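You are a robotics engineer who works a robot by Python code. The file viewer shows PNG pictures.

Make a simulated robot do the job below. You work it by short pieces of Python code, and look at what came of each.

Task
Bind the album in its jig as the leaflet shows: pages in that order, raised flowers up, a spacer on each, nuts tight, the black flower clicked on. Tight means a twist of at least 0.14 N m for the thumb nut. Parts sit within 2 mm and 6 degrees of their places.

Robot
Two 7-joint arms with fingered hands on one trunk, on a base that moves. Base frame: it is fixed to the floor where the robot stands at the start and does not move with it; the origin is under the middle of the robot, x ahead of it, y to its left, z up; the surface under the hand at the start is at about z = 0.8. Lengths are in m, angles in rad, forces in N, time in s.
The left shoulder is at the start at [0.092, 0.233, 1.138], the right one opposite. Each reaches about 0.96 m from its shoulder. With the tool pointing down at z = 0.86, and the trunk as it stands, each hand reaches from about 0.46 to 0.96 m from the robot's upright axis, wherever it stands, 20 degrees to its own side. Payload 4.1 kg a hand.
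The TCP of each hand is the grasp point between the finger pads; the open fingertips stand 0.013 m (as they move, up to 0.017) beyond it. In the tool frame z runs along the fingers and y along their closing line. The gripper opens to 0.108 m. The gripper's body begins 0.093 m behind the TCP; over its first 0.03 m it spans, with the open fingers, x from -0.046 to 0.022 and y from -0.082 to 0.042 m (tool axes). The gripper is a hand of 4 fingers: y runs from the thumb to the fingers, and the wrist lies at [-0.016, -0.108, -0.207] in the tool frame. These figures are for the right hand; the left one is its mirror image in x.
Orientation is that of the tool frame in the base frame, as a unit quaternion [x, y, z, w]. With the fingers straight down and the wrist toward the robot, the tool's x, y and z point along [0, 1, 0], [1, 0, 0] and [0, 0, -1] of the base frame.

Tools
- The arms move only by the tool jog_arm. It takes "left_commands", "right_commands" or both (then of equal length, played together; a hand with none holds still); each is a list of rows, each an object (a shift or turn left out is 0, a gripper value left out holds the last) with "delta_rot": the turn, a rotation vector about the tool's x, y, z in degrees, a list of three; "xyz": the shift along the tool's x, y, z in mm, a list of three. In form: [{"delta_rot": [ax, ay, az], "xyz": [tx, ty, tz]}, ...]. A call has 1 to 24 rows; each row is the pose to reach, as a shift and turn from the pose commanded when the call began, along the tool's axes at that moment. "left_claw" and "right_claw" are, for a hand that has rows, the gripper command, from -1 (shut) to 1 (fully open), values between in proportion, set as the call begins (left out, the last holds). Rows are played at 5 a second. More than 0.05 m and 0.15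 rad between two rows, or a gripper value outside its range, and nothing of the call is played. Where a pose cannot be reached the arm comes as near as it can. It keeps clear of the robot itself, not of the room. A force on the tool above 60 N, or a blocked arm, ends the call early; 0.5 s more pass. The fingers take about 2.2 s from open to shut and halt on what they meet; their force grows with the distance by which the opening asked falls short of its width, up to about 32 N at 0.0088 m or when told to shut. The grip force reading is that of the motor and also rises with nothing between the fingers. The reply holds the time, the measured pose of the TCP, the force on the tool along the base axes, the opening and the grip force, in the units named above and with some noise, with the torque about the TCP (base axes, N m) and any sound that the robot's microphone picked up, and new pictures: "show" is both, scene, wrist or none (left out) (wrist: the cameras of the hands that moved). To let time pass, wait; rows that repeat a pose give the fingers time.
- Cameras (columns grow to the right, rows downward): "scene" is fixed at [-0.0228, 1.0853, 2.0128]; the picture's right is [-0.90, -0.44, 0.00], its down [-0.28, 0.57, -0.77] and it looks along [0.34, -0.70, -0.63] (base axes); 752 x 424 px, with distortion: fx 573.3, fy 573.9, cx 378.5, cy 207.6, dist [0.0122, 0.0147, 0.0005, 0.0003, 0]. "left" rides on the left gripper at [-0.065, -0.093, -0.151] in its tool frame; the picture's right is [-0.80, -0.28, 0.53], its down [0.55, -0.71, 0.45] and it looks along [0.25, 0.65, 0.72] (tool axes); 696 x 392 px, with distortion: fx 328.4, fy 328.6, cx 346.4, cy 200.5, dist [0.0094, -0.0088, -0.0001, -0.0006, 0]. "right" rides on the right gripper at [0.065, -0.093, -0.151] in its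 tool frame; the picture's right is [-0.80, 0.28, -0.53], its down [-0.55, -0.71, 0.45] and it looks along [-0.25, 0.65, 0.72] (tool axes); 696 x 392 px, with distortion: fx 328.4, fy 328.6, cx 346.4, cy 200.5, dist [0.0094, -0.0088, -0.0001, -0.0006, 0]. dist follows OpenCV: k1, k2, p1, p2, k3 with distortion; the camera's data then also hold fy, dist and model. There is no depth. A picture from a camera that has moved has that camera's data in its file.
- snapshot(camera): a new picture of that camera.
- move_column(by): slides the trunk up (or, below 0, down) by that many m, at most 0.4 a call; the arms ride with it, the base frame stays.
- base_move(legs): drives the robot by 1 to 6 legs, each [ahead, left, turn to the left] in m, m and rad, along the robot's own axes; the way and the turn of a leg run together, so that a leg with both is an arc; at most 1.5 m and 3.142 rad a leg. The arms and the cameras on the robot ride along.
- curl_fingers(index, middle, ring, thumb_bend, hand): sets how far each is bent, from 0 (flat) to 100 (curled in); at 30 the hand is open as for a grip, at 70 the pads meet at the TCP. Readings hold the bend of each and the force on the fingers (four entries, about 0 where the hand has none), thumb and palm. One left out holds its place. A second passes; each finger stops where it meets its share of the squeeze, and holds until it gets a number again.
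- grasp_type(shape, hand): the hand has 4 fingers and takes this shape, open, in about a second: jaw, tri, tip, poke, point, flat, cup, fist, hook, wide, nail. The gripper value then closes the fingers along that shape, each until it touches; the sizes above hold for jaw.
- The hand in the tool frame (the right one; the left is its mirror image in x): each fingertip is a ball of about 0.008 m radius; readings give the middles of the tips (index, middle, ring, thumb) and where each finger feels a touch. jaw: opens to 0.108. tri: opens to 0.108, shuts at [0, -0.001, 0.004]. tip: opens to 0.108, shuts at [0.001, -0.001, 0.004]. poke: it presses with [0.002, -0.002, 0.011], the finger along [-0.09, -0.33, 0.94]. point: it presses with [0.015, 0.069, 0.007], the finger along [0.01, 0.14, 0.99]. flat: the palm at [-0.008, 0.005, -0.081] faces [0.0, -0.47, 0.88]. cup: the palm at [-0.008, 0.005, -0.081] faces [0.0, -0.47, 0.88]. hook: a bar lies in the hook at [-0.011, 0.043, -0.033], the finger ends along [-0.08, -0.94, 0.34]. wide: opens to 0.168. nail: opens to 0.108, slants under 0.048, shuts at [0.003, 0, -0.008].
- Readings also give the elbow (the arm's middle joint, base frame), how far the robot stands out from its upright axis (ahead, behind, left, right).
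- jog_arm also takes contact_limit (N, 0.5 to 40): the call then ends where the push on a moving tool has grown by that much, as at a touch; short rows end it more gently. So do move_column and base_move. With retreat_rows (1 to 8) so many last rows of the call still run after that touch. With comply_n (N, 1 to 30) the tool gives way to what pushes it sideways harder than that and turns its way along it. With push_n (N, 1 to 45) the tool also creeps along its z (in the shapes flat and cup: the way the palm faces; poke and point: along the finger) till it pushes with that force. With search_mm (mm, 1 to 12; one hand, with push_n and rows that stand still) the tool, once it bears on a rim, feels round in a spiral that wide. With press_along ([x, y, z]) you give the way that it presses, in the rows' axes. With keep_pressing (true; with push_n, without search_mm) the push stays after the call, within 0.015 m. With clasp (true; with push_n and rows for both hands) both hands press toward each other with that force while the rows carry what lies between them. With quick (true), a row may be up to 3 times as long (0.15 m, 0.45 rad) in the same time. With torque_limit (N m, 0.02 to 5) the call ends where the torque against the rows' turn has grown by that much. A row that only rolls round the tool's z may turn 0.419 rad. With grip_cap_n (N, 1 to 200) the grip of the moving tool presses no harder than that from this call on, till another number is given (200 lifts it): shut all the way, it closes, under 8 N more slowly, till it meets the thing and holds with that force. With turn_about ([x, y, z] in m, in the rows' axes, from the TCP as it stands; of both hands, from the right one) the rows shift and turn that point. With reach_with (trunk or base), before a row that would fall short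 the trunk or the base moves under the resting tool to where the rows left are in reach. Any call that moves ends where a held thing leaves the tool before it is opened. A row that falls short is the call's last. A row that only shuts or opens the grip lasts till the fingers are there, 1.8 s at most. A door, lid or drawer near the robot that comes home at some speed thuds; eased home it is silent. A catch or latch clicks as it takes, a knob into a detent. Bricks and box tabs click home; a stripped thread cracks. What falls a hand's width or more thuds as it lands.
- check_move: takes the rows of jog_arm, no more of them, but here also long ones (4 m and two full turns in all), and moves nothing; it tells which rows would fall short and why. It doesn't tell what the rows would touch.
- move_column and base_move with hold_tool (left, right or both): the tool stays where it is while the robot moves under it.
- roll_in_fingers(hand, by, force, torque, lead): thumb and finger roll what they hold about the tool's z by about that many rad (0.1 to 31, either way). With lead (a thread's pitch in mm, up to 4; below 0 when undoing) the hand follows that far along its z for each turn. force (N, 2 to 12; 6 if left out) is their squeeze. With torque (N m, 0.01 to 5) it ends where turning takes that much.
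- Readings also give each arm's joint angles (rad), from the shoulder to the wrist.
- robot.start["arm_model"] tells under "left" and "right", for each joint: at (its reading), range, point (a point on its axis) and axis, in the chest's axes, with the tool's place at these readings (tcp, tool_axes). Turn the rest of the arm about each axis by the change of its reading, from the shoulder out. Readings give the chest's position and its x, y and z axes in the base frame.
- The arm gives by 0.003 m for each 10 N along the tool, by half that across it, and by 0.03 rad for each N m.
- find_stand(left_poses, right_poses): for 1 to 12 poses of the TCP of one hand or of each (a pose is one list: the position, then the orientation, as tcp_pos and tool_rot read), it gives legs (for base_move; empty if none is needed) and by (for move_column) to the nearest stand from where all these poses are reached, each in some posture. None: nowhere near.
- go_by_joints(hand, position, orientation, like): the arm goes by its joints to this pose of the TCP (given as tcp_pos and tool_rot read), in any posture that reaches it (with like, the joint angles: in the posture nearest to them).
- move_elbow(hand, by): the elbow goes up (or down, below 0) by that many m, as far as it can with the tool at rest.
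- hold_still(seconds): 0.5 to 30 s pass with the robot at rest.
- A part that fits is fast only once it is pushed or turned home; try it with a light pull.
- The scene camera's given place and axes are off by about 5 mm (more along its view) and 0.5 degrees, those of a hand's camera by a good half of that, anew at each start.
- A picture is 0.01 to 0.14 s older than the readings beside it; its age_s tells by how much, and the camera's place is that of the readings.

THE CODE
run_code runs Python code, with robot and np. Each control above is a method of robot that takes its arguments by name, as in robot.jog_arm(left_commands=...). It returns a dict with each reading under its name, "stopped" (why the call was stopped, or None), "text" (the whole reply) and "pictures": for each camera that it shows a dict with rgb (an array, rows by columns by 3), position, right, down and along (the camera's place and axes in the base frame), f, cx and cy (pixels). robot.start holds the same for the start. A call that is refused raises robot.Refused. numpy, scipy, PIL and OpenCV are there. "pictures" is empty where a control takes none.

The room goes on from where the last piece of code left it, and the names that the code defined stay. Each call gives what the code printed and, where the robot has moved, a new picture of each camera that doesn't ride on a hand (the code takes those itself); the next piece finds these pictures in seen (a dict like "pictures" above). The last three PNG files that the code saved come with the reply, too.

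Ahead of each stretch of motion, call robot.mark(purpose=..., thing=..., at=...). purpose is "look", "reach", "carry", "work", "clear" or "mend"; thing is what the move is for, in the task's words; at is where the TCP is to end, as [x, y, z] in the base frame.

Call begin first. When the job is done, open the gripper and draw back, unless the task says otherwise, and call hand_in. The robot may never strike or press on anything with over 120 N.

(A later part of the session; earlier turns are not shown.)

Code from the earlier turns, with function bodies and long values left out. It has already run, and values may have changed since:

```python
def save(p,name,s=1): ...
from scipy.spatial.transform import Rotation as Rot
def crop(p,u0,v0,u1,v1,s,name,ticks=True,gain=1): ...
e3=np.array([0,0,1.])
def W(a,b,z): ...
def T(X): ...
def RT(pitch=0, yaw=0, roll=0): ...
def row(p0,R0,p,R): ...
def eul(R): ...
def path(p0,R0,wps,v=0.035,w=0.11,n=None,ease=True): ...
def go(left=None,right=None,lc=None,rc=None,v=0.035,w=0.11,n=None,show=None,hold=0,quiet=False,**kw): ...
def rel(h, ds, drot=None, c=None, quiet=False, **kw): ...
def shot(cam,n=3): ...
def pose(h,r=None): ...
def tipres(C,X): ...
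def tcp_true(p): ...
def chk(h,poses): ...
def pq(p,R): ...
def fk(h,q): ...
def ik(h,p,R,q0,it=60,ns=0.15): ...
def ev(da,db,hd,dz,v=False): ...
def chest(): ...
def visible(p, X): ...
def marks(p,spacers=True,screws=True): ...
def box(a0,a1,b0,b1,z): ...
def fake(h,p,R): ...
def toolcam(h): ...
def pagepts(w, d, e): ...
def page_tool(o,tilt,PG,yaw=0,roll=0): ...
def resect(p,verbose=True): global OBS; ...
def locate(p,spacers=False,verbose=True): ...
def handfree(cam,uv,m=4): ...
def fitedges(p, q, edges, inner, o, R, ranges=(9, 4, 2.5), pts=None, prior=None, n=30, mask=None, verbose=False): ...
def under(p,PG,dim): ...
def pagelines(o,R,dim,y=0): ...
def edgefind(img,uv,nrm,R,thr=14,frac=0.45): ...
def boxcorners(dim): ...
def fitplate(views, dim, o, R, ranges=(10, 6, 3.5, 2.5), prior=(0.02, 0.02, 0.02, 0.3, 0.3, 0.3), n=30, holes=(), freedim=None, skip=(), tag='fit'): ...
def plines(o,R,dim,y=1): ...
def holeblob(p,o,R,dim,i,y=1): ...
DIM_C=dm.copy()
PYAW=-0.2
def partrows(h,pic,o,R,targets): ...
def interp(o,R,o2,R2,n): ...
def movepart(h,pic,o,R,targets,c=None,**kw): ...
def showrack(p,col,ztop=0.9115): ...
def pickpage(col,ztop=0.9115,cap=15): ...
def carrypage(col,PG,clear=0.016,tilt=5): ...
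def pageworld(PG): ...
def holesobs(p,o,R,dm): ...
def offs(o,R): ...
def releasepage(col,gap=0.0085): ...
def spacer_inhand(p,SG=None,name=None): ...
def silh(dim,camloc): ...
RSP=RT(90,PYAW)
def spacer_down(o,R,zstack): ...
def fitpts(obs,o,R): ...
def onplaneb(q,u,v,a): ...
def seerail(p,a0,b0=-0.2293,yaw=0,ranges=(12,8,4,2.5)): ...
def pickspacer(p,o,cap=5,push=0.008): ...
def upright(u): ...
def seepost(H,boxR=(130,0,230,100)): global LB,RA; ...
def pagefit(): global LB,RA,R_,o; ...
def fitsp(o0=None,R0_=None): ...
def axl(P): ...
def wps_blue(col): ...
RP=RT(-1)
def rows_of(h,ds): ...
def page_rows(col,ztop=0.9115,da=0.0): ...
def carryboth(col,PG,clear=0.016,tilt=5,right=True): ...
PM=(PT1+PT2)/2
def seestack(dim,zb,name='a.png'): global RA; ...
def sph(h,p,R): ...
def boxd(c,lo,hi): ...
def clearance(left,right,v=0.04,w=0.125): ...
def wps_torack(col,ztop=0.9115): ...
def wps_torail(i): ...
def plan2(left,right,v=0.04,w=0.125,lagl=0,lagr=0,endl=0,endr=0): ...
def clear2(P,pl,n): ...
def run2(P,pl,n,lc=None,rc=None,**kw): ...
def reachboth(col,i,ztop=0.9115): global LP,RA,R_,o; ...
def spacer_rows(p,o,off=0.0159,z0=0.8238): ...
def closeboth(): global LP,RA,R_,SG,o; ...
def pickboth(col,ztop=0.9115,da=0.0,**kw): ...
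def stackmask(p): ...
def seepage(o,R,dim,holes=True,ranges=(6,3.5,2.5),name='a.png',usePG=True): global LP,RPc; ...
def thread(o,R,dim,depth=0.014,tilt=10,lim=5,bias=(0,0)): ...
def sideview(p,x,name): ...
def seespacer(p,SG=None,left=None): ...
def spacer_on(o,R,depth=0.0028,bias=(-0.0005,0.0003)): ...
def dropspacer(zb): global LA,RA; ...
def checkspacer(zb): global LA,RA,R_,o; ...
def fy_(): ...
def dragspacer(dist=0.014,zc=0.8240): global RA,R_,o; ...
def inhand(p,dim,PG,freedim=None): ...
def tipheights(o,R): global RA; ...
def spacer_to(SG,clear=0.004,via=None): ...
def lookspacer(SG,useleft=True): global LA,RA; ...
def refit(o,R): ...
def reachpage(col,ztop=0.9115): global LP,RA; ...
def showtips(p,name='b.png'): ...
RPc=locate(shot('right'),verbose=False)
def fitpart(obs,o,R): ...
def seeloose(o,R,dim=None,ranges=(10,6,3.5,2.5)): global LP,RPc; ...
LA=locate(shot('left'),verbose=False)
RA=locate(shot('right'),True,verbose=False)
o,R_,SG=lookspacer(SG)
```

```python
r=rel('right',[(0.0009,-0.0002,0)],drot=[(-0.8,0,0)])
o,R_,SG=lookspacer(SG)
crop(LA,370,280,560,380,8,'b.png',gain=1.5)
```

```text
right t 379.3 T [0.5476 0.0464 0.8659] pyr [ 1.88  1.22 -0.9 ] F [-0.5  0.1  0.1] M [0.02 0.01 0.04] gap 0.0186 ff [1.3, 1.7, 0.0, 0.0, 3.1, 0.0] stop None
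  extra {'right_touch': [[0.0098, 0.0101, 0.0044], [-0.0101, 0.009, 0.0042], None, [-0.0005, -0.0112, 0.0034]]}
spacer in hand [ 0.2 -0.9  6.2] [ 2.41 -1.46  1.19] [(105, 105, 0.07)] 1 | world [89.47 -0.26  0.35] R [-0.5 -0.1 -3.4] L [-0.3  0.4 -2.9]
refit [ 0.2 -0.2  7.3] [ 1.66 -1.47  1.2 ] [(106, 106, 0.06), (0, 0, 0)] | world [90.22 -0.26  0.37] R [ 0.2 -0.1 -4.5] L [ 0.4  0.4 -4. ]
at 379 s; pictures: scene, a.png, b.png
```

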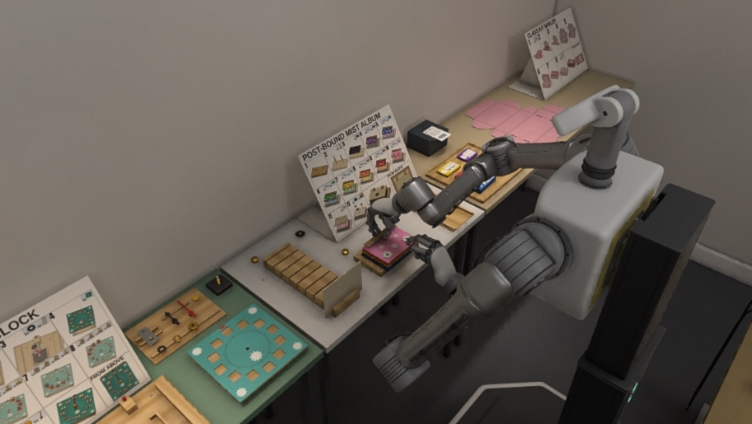

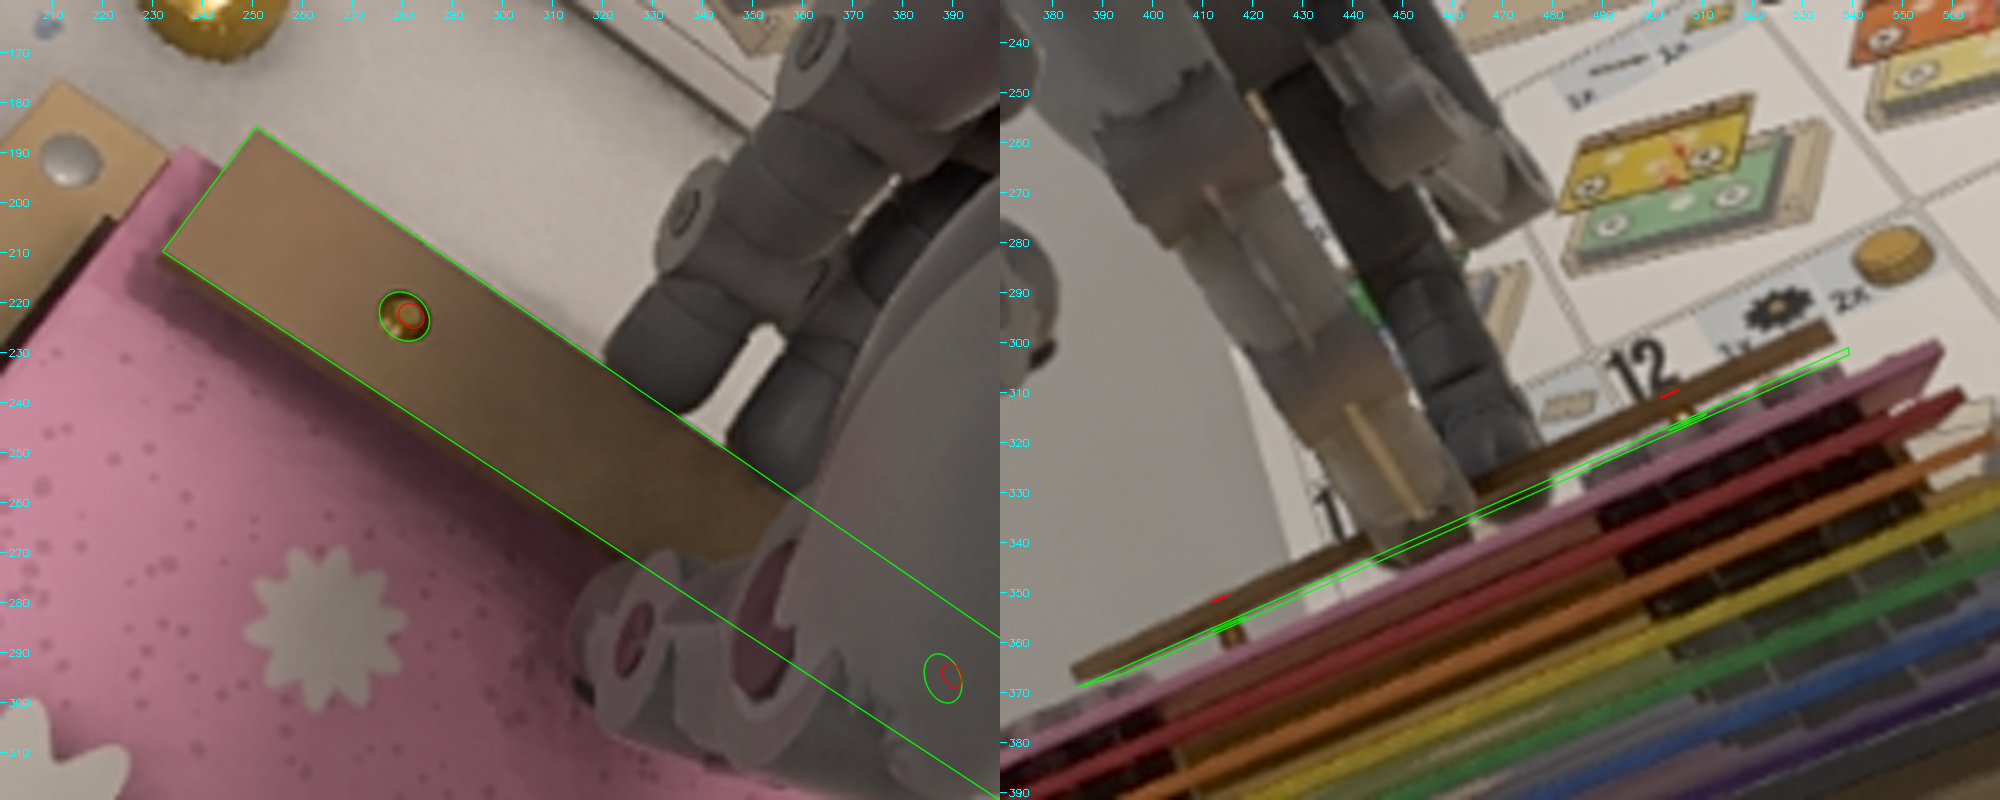

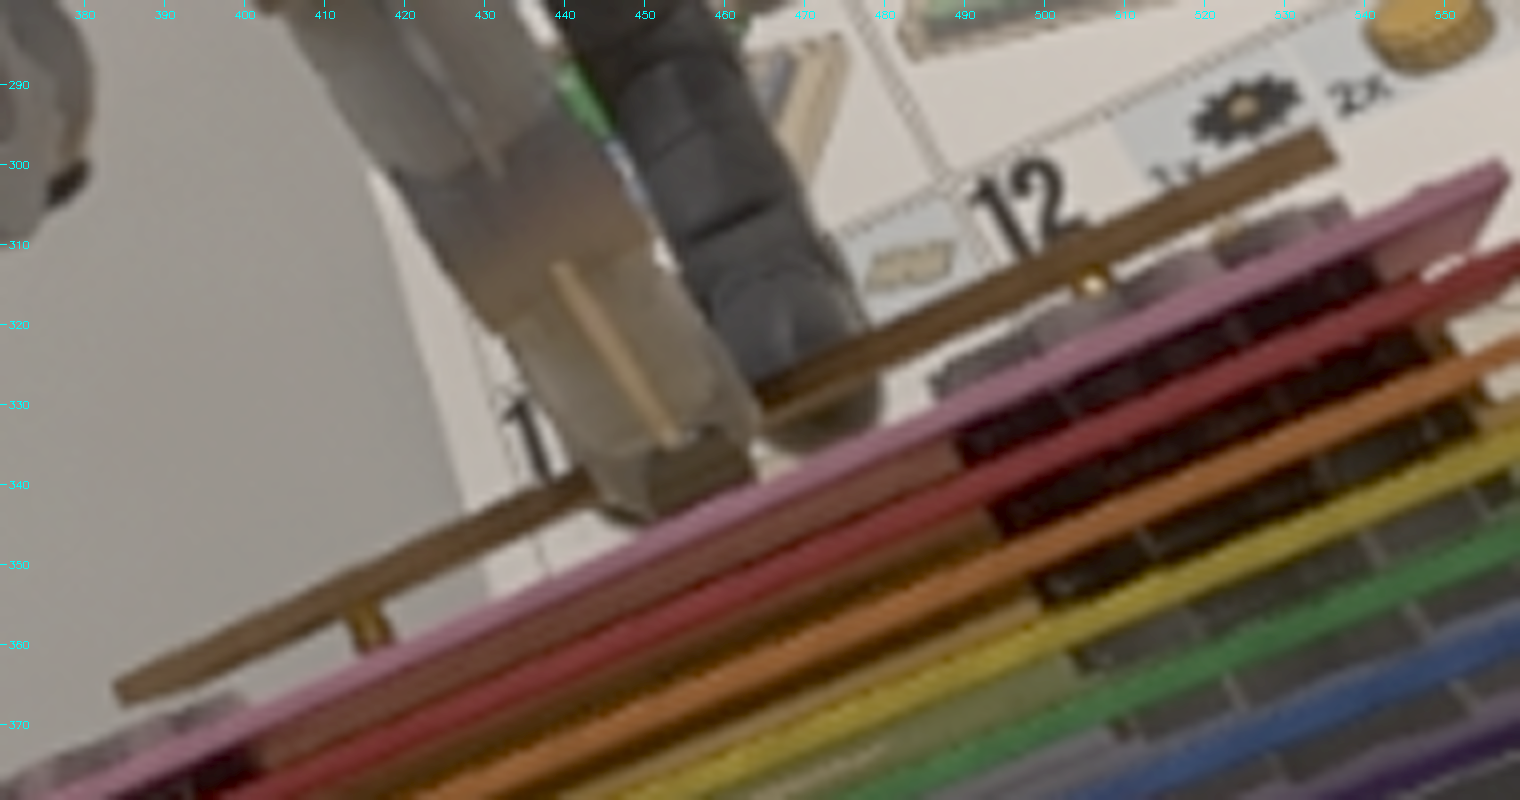

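```python
dropspacer(0.8507)
```

```text
right t 380.7 T [0.5476 0.0465 0.8658] pyr [ 1.88  1.23 -0.87] F [-0.   0.2 -0.2] M [0. 0. 0.] gap 0.0234 ff [0.1, 0.0, 0.0, 0.0, 0.0, 0.0] stop None
at 381 s; pictures: scene, a.png
```

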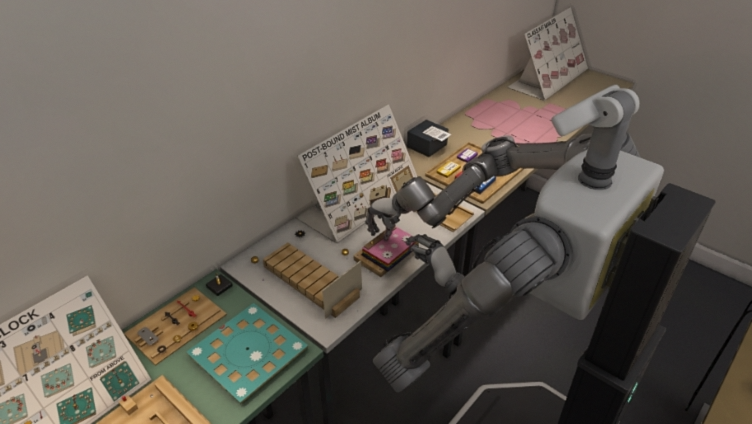

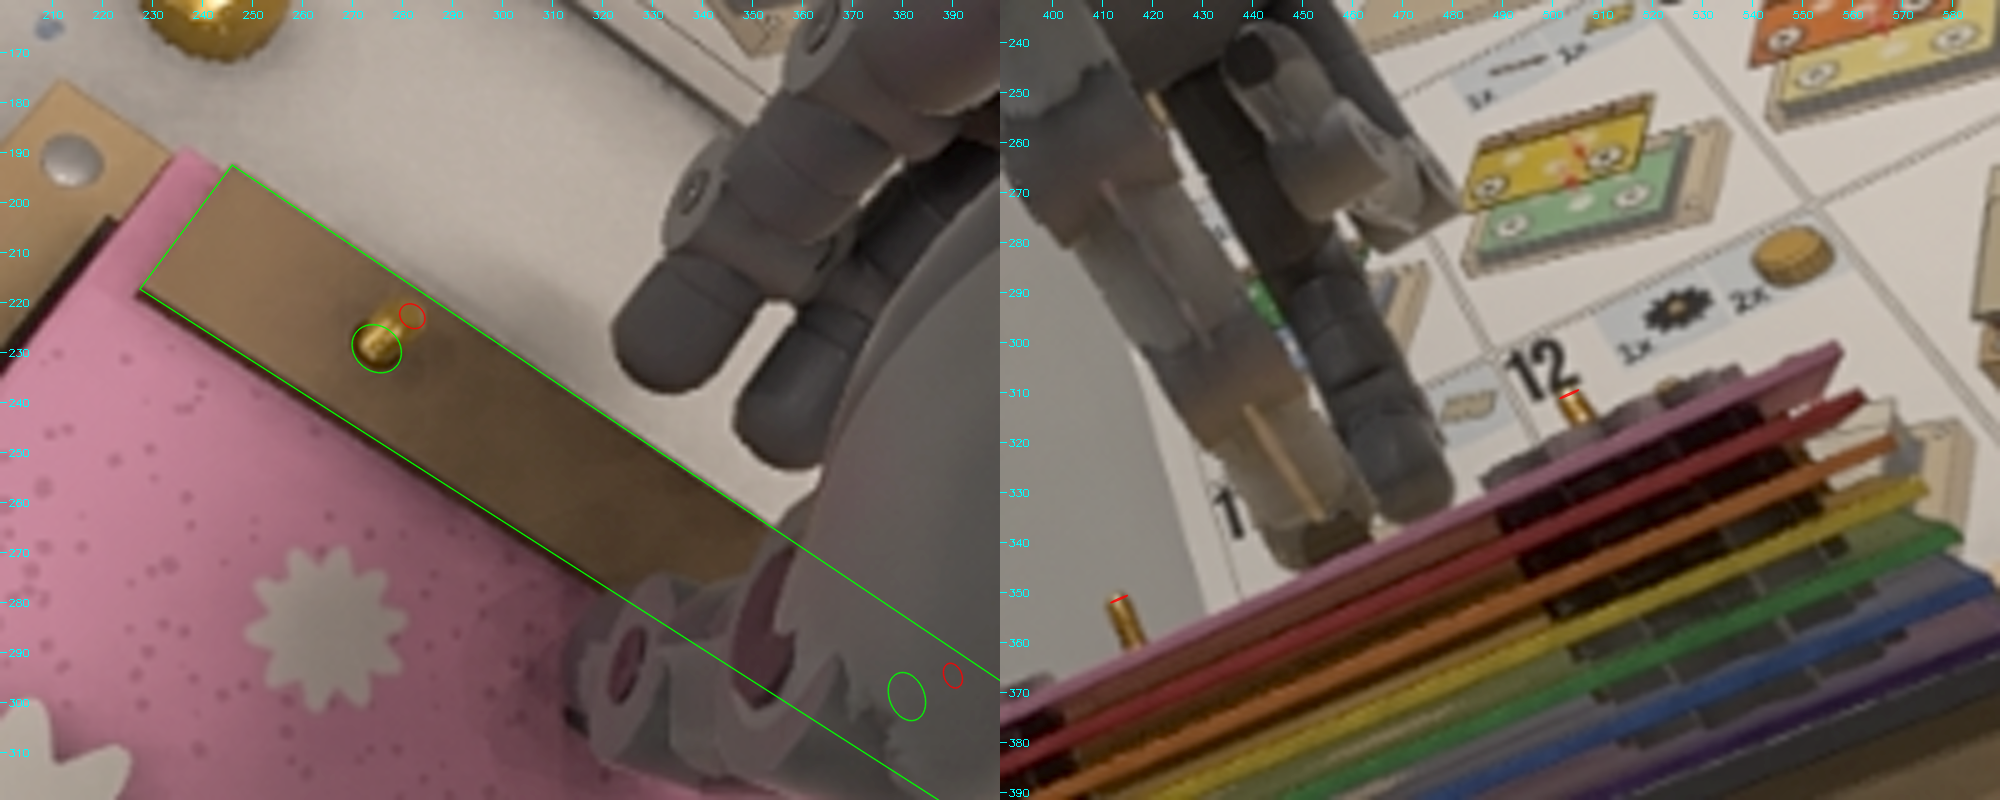

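```python
reachpage('beige',0.917)
```

```text
[[ 43  51  36  35  62 100 132 141 149 161 175 190 205 218 224 226]
 [136 136 124 104  86  73  66  61  56  52  52  53  53  53  29  12]
 [  2  15  18  27  43  63  84  93  93  93  93  93  93  93  93  93]]
left t 385.0 T [0.4783 0.2842 0.9442] pyr [-0.87  0.03  0.15] F [-1.3  0.4  0. ] M [0.03 0.01 0.  ] gap 0.0079 ff [0.0, 0.1, 0.1, 0.0, 0.0, 0.0] stop None
right t 385.0 T [ 0.5459 -0.1074  0.8975] pyr [ 0.13 14.76 -0.37] F [-0.6  0.2  0.1] M [-0.   -0.02  0.01] gap 0.0227 ff [0.0, 0.1, 0.0, 0.0, 0.1, 0.1] stop None
resect right 26 rms 0.16 [ 0.7 -1.1  0.5] [-0.01  0.   -0.04]
at 385 s; pictures: scene, a.png, b.png
```

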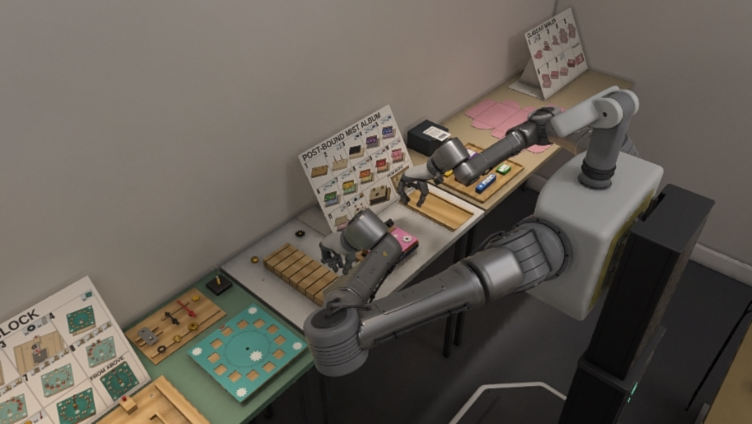

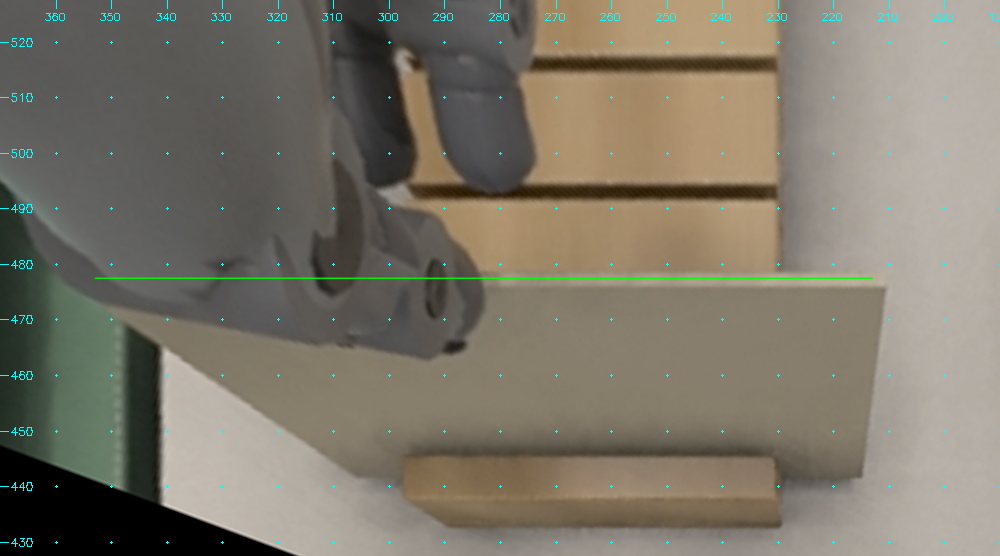

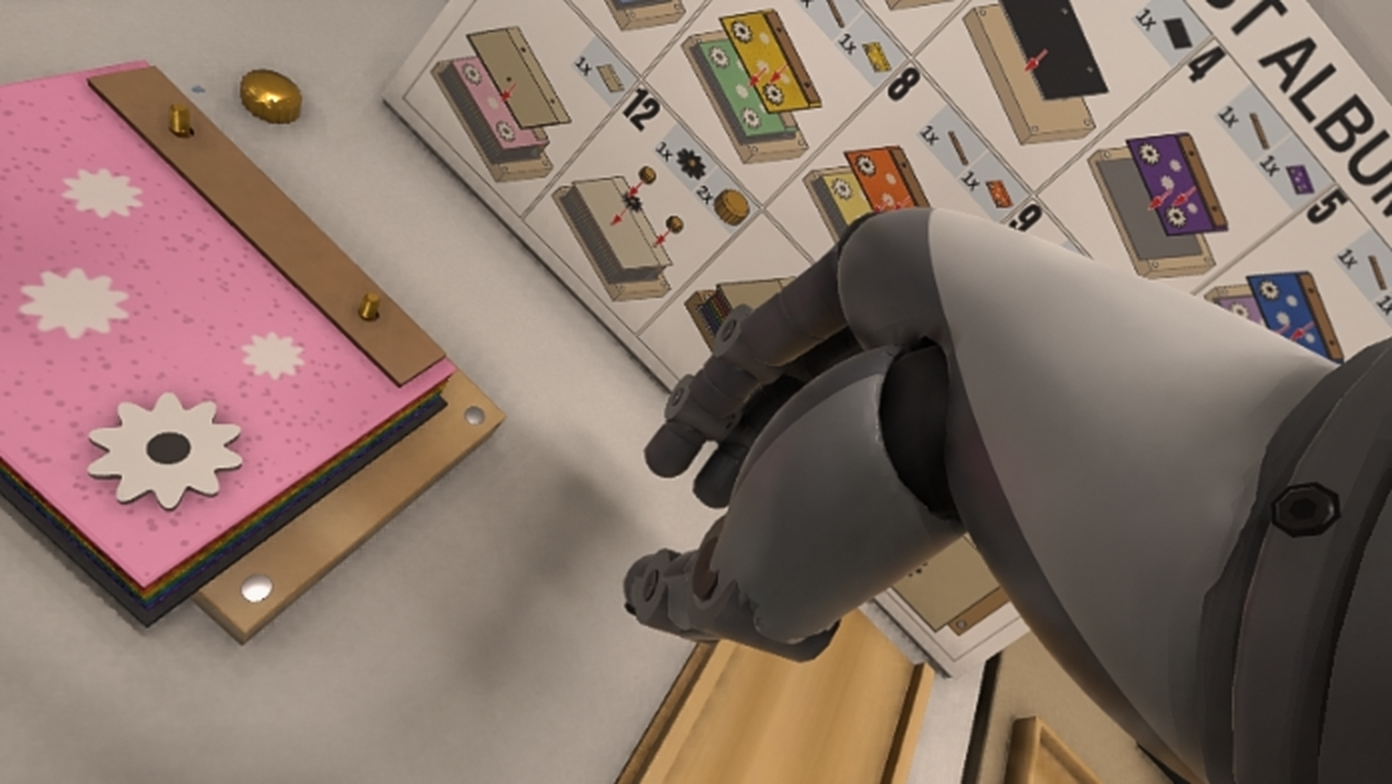

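```python
showtips(RA)
robot.mark(purpose='reach',thing='front cover',at=list(W(0.4773,0.2828,0.9115)))
r=rel('left',page_rows('beige',0.9165,da=-0.0006),contact_limit=4,grip_cap_n=14)
if not r['stopped']:
    r=rel('left',[(0,0,0)]*4,c=-1); print(r['left_fingertips'])
LP=shot('left'); save(LP,'a.png',2)
```

```text
left t 386.8 T [0.4756 0.2813 0.9095] pyr [-0.94  0.08  0.17] F [-0.7 -0.2 -0.4] M [-0.01  0.02  0.01] gap 0.0079 ff [0.0, 0.0, 0.0, 0.0, 0.0, 0.0] stop None
left t 388.3 T [0.4757 0.2814 0.9096] pyr [-0.88  0.04  0.15] F [-0.1  0.1  0.2] M [-0.01 -0.04 -0.02] gap 0.0001 ff [6.0, 6.6, 0.1, 0.1, 12.3, 0.0] stop None
  extra {'left_touch': [[-0.0086, 0.001, 0.0033], [0.0102, -0.0001, 0.0049], None, [0.0005, -0.0007, 0.0023]]}
[[-0.0088, 0.0067, 0.0037], [0.0101, 0.0063, 0.0042], [0.0269, -0.0074, -0.0681], [-0.0009, -0.0073, 0.0033]]
at 388 s; pictures: scene, b.png, a.png
```

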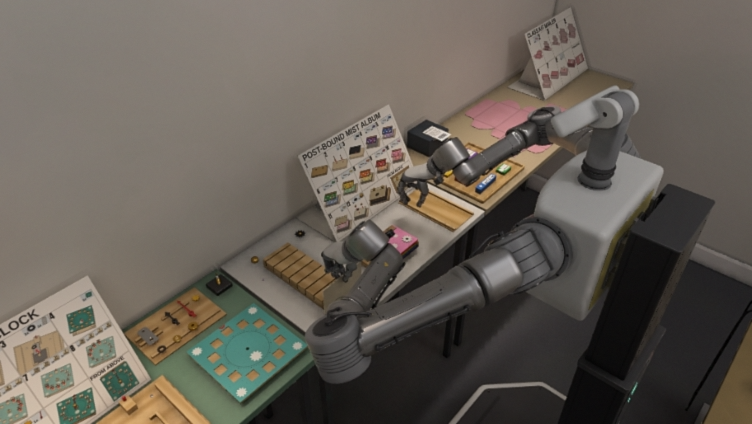

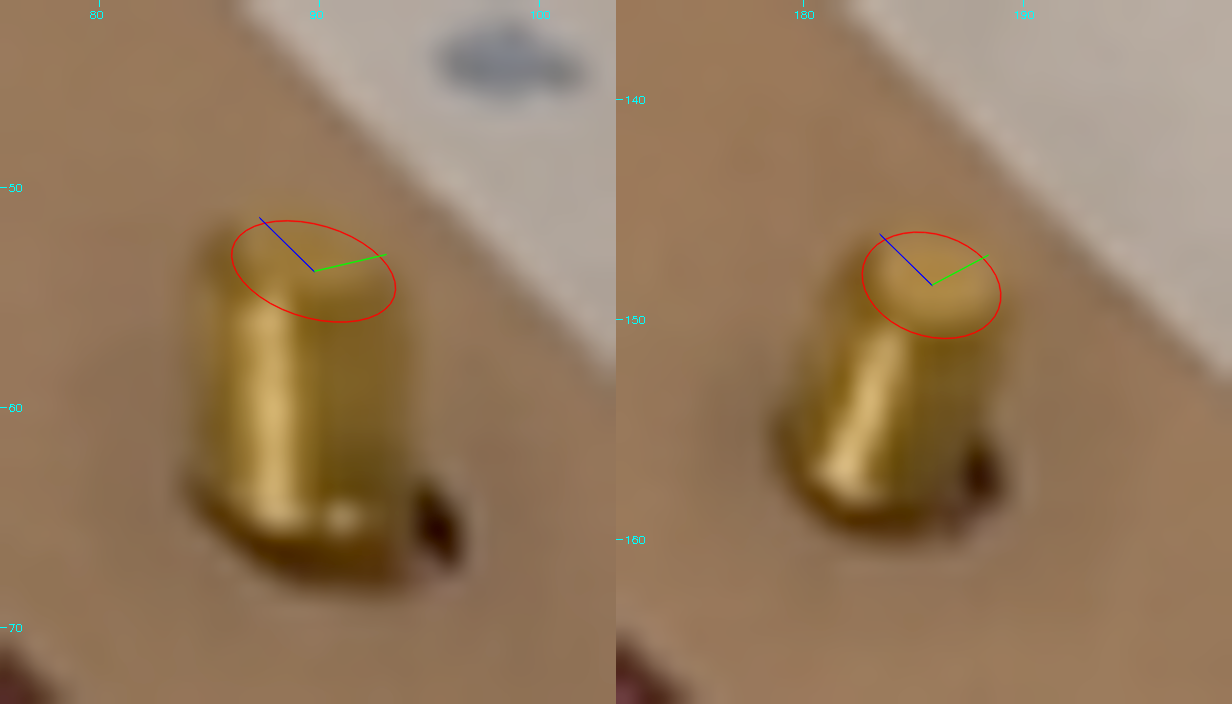

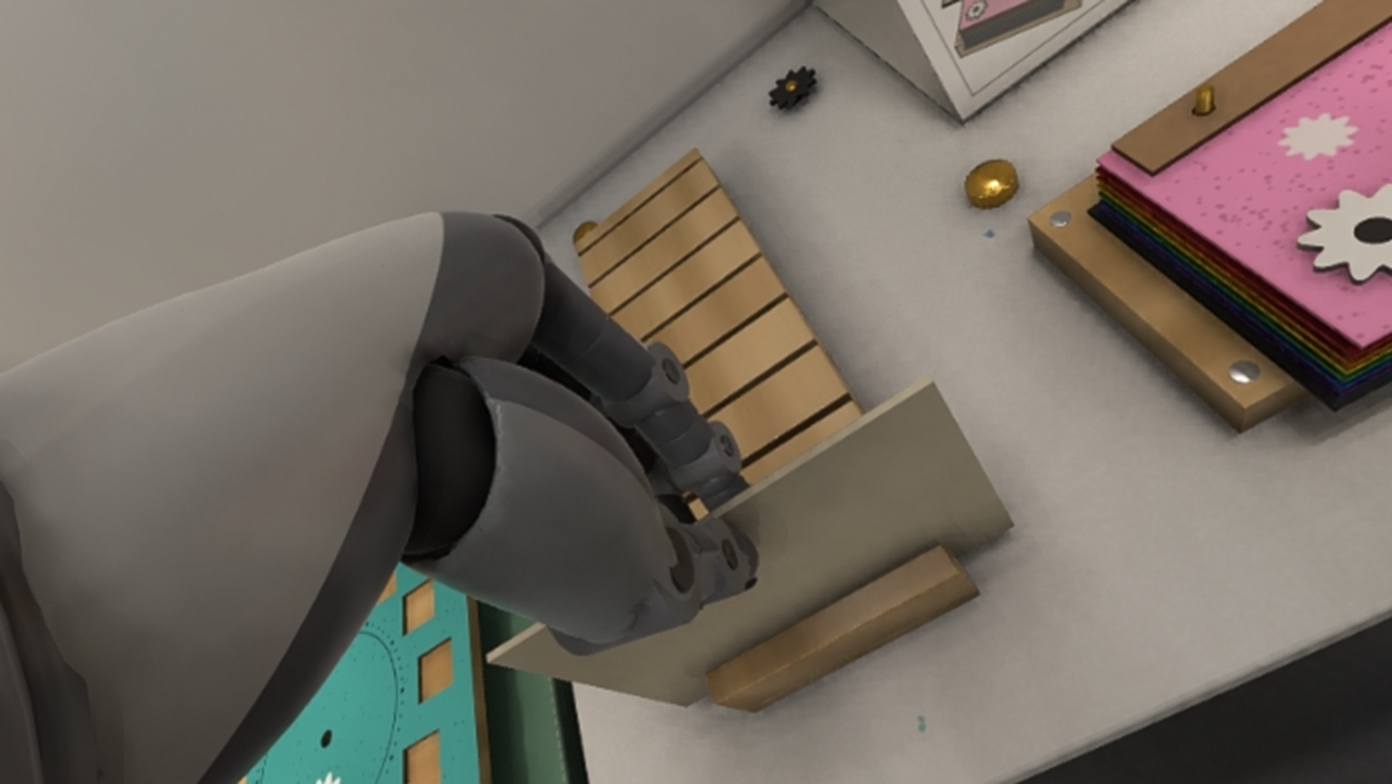

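```python
PG0=(np.array([0.001,-0.014,0.086]),Rot.from_rotvec(np.radians([8.5,-0.3,0.0])).as_matrix())
pt,Rt=page_tool(PM+e3*0.018,9,PG0,PYAW); print(T(pt),eul(Rt))
wb=[(W(0.4765,0.2825,0.948),RP),(W(0.477,0.270,0.980),RT(2)),(W(0.485,0.19,0.992),RT(32)),(W(0.474,0.098,0.95),RT(70)),(pt,Rt)]
P0=pose('left'); pl=path(*P0,wb,0.04,0.125); print(len(pl))
print(robot.check_move(left_commands=[row(*P0,p,R) for p,R in pl])['text'][:600])
for p,R in pl:
    c=np.array([[x,0,0.014] for x in(-.073,.073)])@PG0[1].T+PG0[0]; c=c@R.T+p; print(T(p).round(3),eul(R)[0],[T(x).round(3).tolist() for x in c])
```

```text
[0.46222729 0.04409569 0.89534939] [8.95e+01 1.00e-01 2.00e-02]
16
every row is in reach
left fingertips at the last pose, as now bent (base frame): [[0.46, -0.087, 0.902], [0.465, -0.069, 0.901], [0.4, -0.033, 0.889], [0.461, -0.079, 0.888]]
[0.476 0.282 0.93 ] -0.95 [[0.458, 0.21, 0.831], [0.458, 0.356, 0.83]]
[0.477 0.278 0.967] 0.47 [[0.462, 0.206, 0.867], [0.461, 0.352, 0.867]]
[0.478 0.261 0.983] 5.92 [[0.472, 0.189, 0.883], [0.472, 0.335, 0.882]]
[0.48  0.243 0.988] 12.64 [[0.486, 0.171, 0.887], [0.486, 0.317, 0.886]]
[0.482 0.225 0.99 ] 19.35 [[0.5, 0.152, 0.891], [0.5, 0.298, 0.89]]
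[0.484 0.206 0.992] 26.06 [[0.514, 0.134, 0.895], [0.514, 0.28, 0.895]]
[0.485 0.188 0.992] 32.78 [[0.525, 0.116, 0.9], [0.526, 0.262, 0.899]]
[0.484 0.171 0.99 ] 39.49 [[0.535, 0.099, 0.903], [0.536, 0.245, 0.902]]
[0.483 0.156 0.984] 46.2 [[0.544, 0.083, 0.904], [0.544, 0.229, 0.903]]
[0.481 0.14  0.976] 52.92 [[0.55, 0.068, 0.904], [0.551, 0.214, 0.903]]
[0.478 0.124 0.967] 59.63 [[0.556, 0.052, 0.903], [0.557, 0.198, 0.902]]
[0.476 0.107 0.956] 66.34 [[0.56, 0.035, 0.901], [0.561, 0.181, 0.901]]
[0.473 0.09  0.944] 73.05 [[0.563, 0.018, 0.9], [0.564, 0.164, 0.9]]
[0.469 0.072 0.927] 79.77 [[0.564, -0.0, 0.893], [0.565, 0.146, 0.893]]
[0.464 0.053 0.906] 86.48 [[0.563, -0.019, 0.883], [0.563, 0.127, 0.883]]
[0.462 0.044 0.895] 89.5 [[0.562, -0.028, 0.878], [0.562, 0.118, 0.878]]
at 388 s; pictures: scene
```

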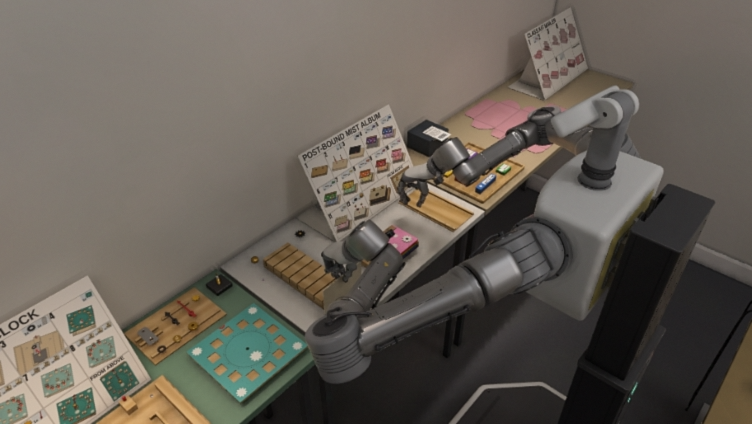

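```python
robot.mark(purpose='carry',thing='front cover',at=list(pt))
r=go(left=wb,v=0.04,w=0.125)
PG,_=inhand(shot('left'),DIM_C,PG0)
o,R_=seepage(None,None,DIM_C)
save(RPc,'b.png',2)
```

```text
left t 392.7 T [0.4651 0.0455 0.8979] pyr [ 8.938e+01 -4.000e-02  2.000e-02] F [-0.7 -0.1  0.3] M [-0.04  0.05 -0.02] gap 0.0001 ff [6.4, 5.5, 0.0, 0.0, 12.2, 0.1] stop None
  extra {'left_touch': [[-0.0081, 0.0013, 0.0031], [0.0089, 0.0005, 0.0032], None, [-0.0013, -0.001, 0.0028]]}
inhand [  1.8 -11.9  85.5] [ 6.88  0.08 -3.2 ] [(61, 61, 0.07)] [0.1466 0.108  0.014  0.002 ]
  by hand  [82.55  0.2  -3.2 ] R [ 1.5  1.  26. ] L [ 1.   1.3 21.5]
  left cam [82.54  0.17 -3.19] R [ 1.5  0.9 25.9] L [ 1.   1.3 21.5] [(60, 59, 0.06)] 
  right cam [82.2   0.31 -3.15] R [ 1.9  2.  24.9] L [ 1.2  2.4 20.5] [(50, 49, 0.11)] 2
  both     [81.88  0.23 -3.04] R [ 1.7  1.6 25.2] L [ 1.2  2.  20.9] [(50, 42, 0.25), (59, 25, 0.8)]
at 393 s; pictures: scene, a.png, b.png
```

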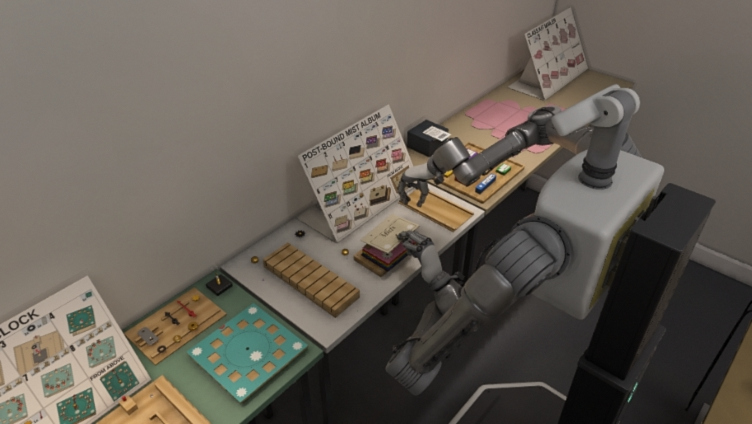

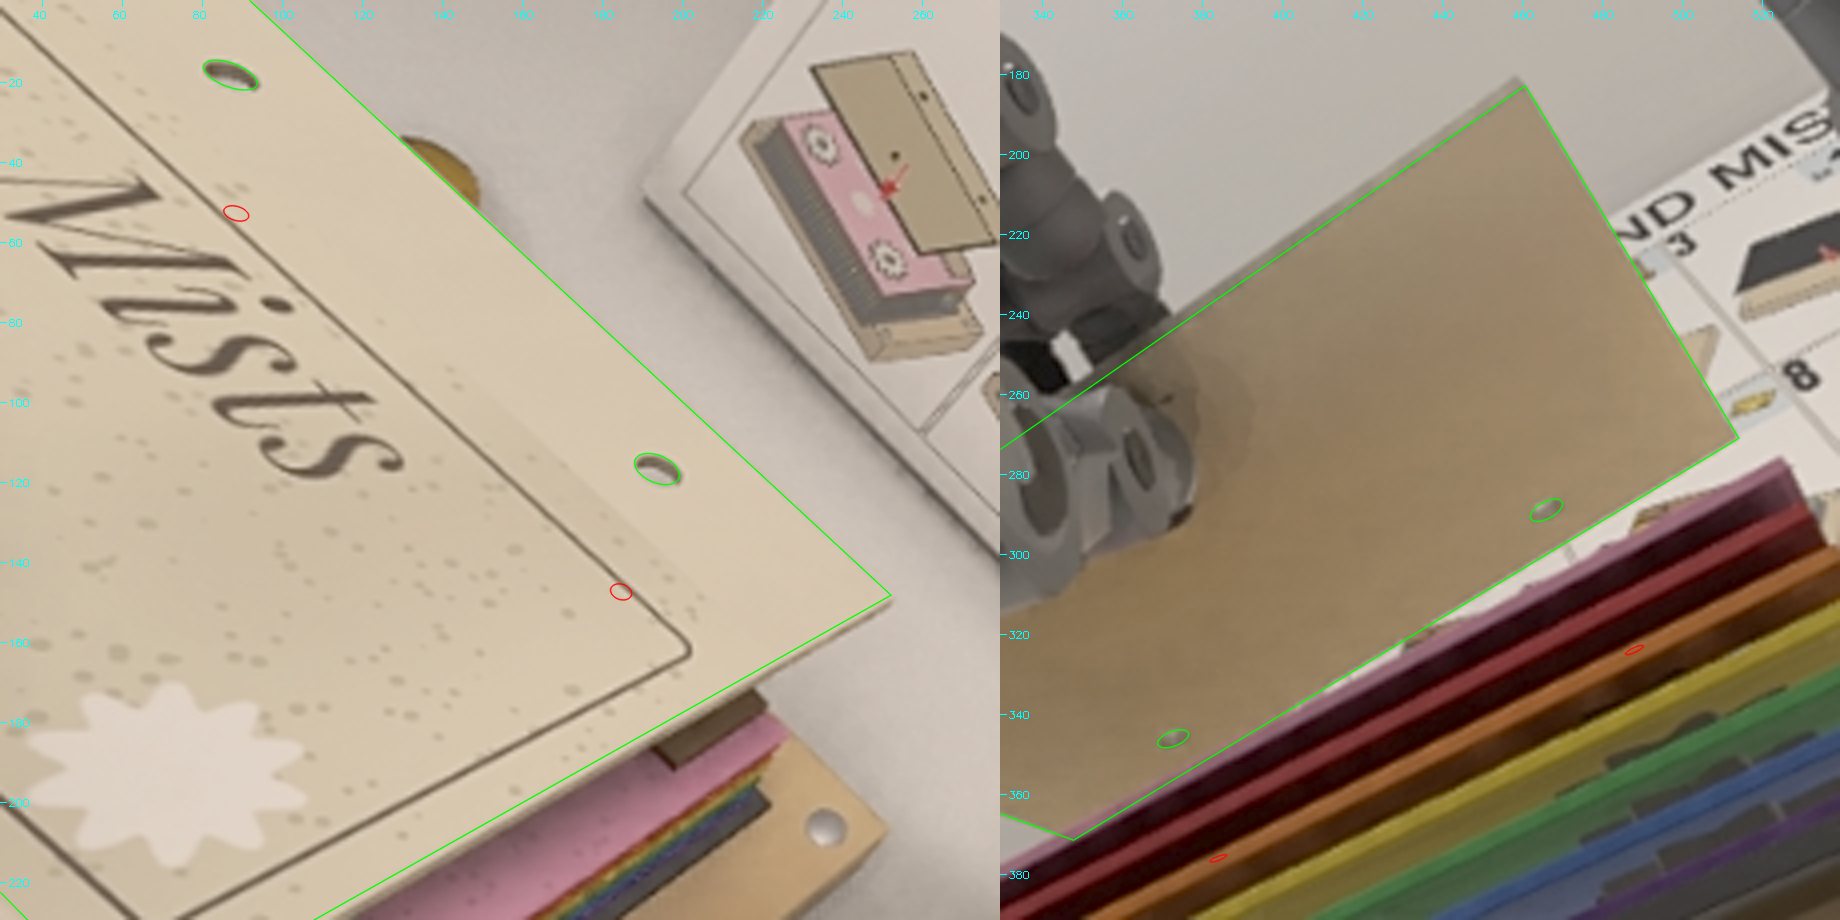

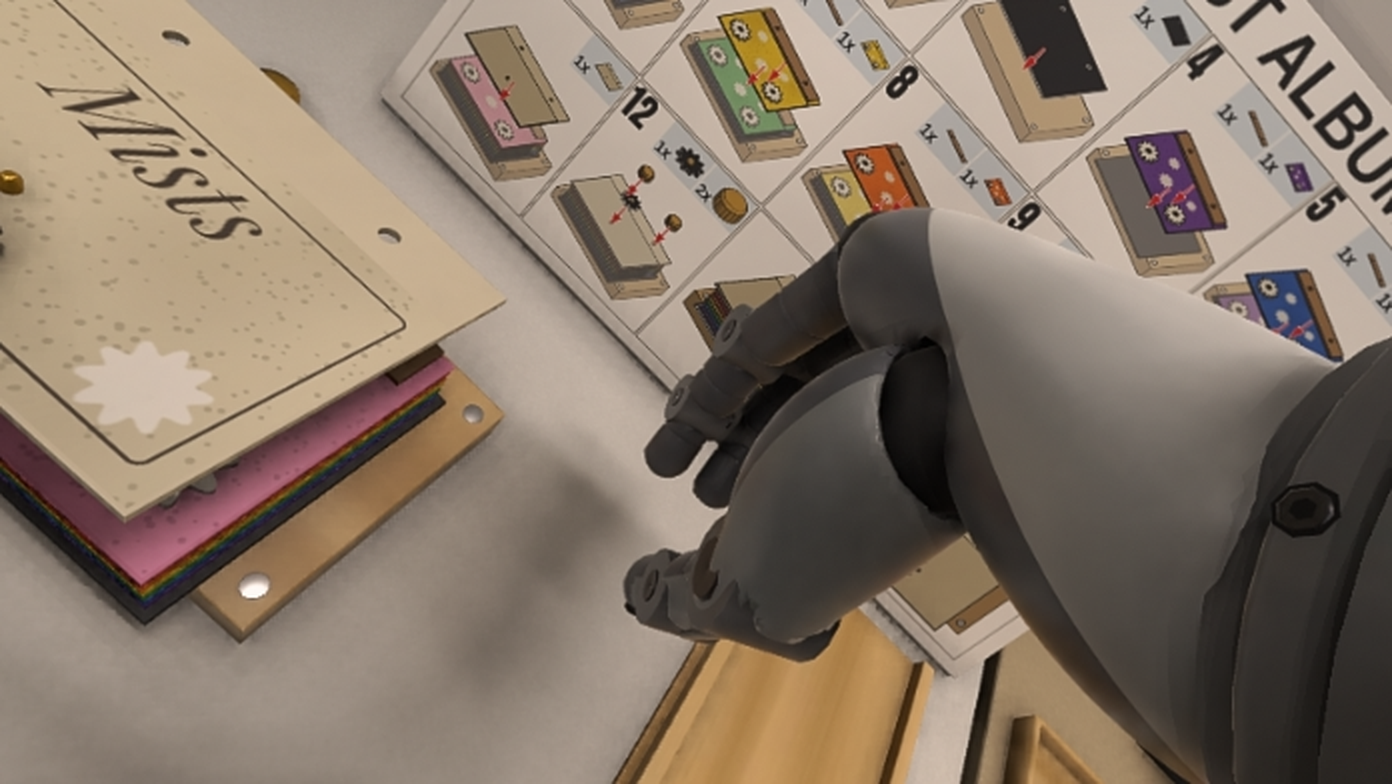

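```python
r=movepart('left',LP,o,R_,interp(o,R_,PM+W(-0.0002,0.0,0.0036),RT(78.5,PYAW),3))
o,R_=seepage(None,None,DIM_C)
```

```text
left t 393.8 T [0.4626 0.0412 0.8819] pyr [85.99 -0.55  2.98] F [ 0.  -0.1  1.2] M [0.02 0.04 0.01] gap 0.0001 ff [6.1, 5.3, 0.0, 0.0, 11.7, 0.0] stop None
  extra {'left_touch': [[-0.0089, 0.002, 0.0029], [0.0083, 0.0009, 0.003], None, [-0.0009, -0.0008, 0.0042]]}
  by hand  [79.19 -0.11 -0.25] R [-2.4 -1.8  3.2] L [-2.4 -1.3  2.8]
  left cam [79.05 -0.2  -0.31] R [ 0.  -2.   2.5] L [ 0.1 -1.5  2.1] [(34, 31, 0.07)] 
  right cam [ 7.87e+01 -7.00e-02 -5.00e-02] R [-1.8 -1.2  1.5] L [-1.9 -0.7  1.5] [(60, 59, 0.08)] 2
  both     [78.58 -0.09  0.48] R [-1.8 -1.   1.1] L [-1.9 -0.5  1.8] [(60, 56, 0.15), (35, 20, 0.51)]
at 394 s; pictures: scene, a.png
```

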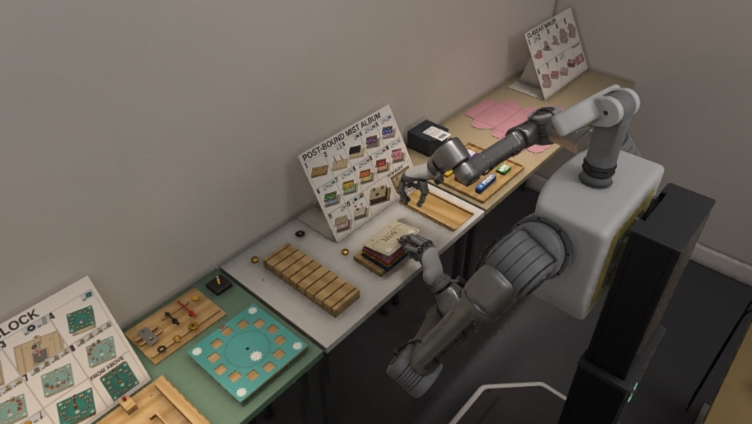

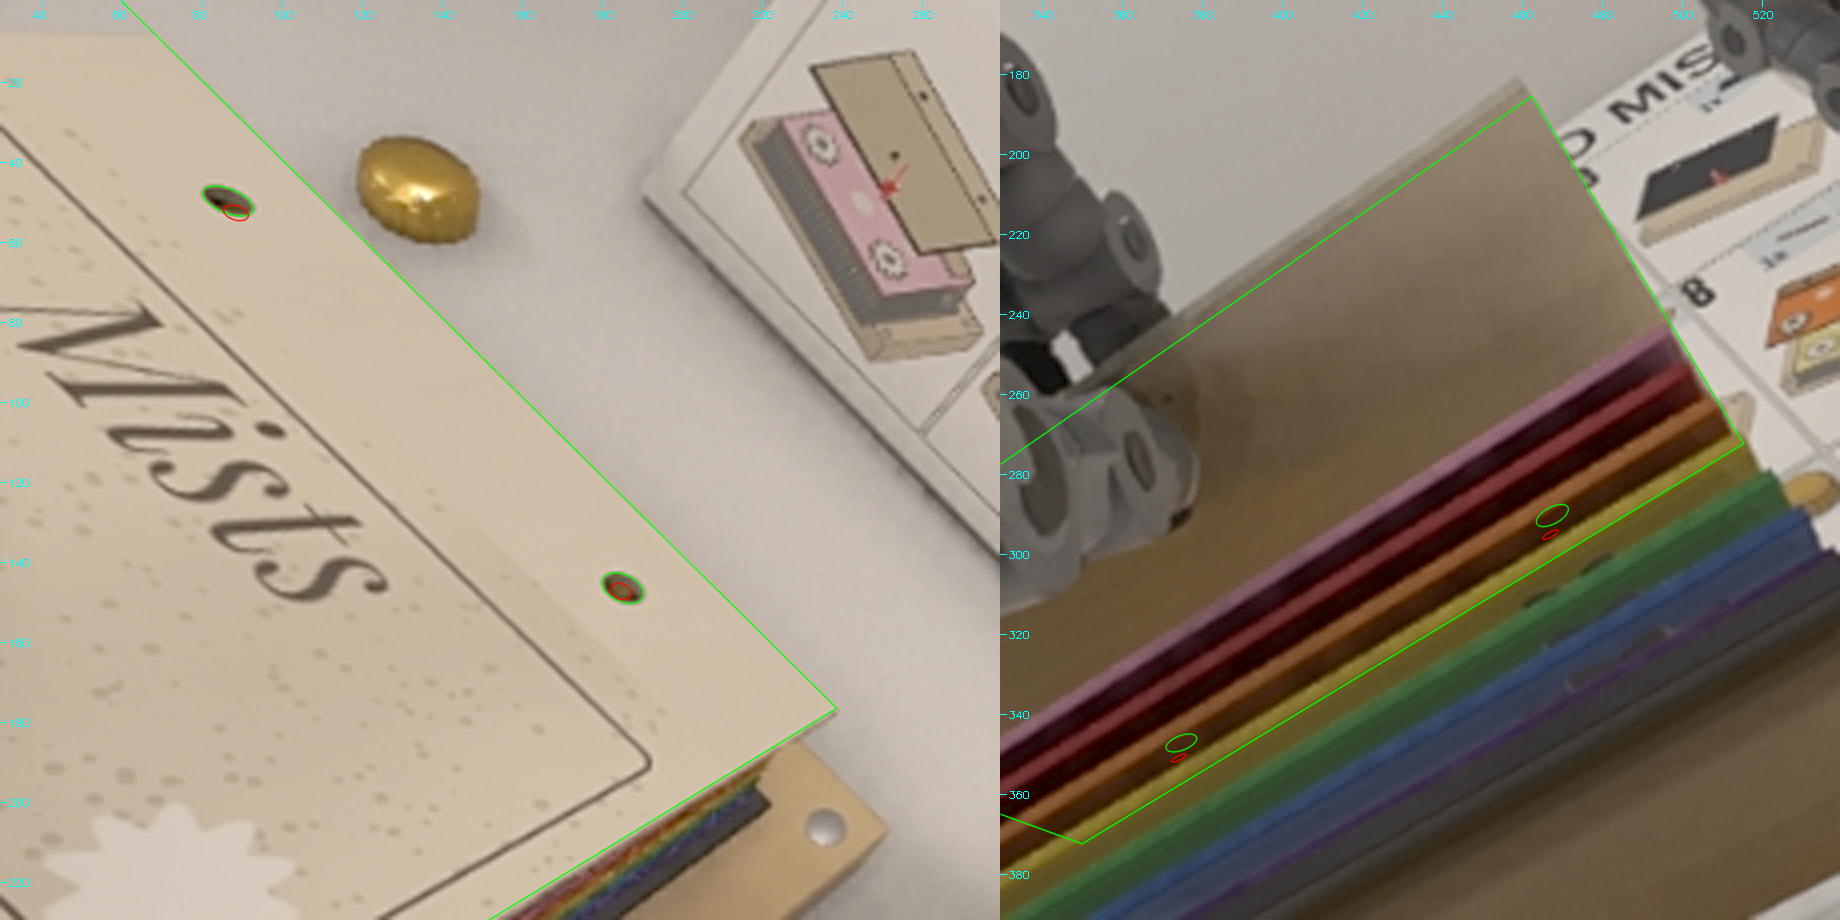

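```python
o=PM+W(-0.0020,-0.0010,0.0020); P=PM+W(-0.0003,0.0,0); t0=11.3
tg=[(P+e3*0.0020,RT(90-t0,PYAW)),(P+e3*0.0008,RT(90-t0,PYAW)),(P-e3*0.0015,RT(90-t0-0.5,PYAW)),(P-e3*0.004,RT(90-13,PYAW)),(P-e3*0.0057,RT(90-14,PYAW))]
r=movepart('left',LP,o,R_,tg,contact_limit=4)
o,R_=seepage(*tg[-1],DIM_C,holes=False,ranges=(6,3.5,2.5))
```

```text
left t 396.1 T [0.4653 0.0437 0.8789] pyr [83.3  -0.78  2.83] F [-0.3  0.3  0. ] M [ 0.    0.   -0.01] gap 0.0001 ff [5.5, 5.2, 0.0, 0.0, 10.8, 0.1] stop None
  extra {'left_touch': [[-0.0086, 0.003, 0.0031], [0.009, 0.0012, 0.0034], None, [-0.0002, 0.0008, 0.0033]]}
  by hand  [76.48 -0.15 -0.38] R [ 0.2  0.2 -4.3] L [ 0.2  0.7 -4.9]
  left cam [76.32  0.83 -1.77] R [ 3.4  0.7 -3.4] L [ 2.   1.2 -5.9] [(31, 30, 0.09)] 
  right cam [7.193e+01 1.130e+00 2.000e-02] R [ 2.8  1.7 -7.8] L [ 1.   2.2 -7.8] [(56, 54, 0.07)] 0
  both     [7.186e+01 1.140e+00 5.000e-02] R [ 2.8  1.7 -7.8] L [ 1.   2.1 -7.8] [(57, 56, 0.06), (20, 12, 0.38)]
at 396 s; pictures: scene, a.png
```

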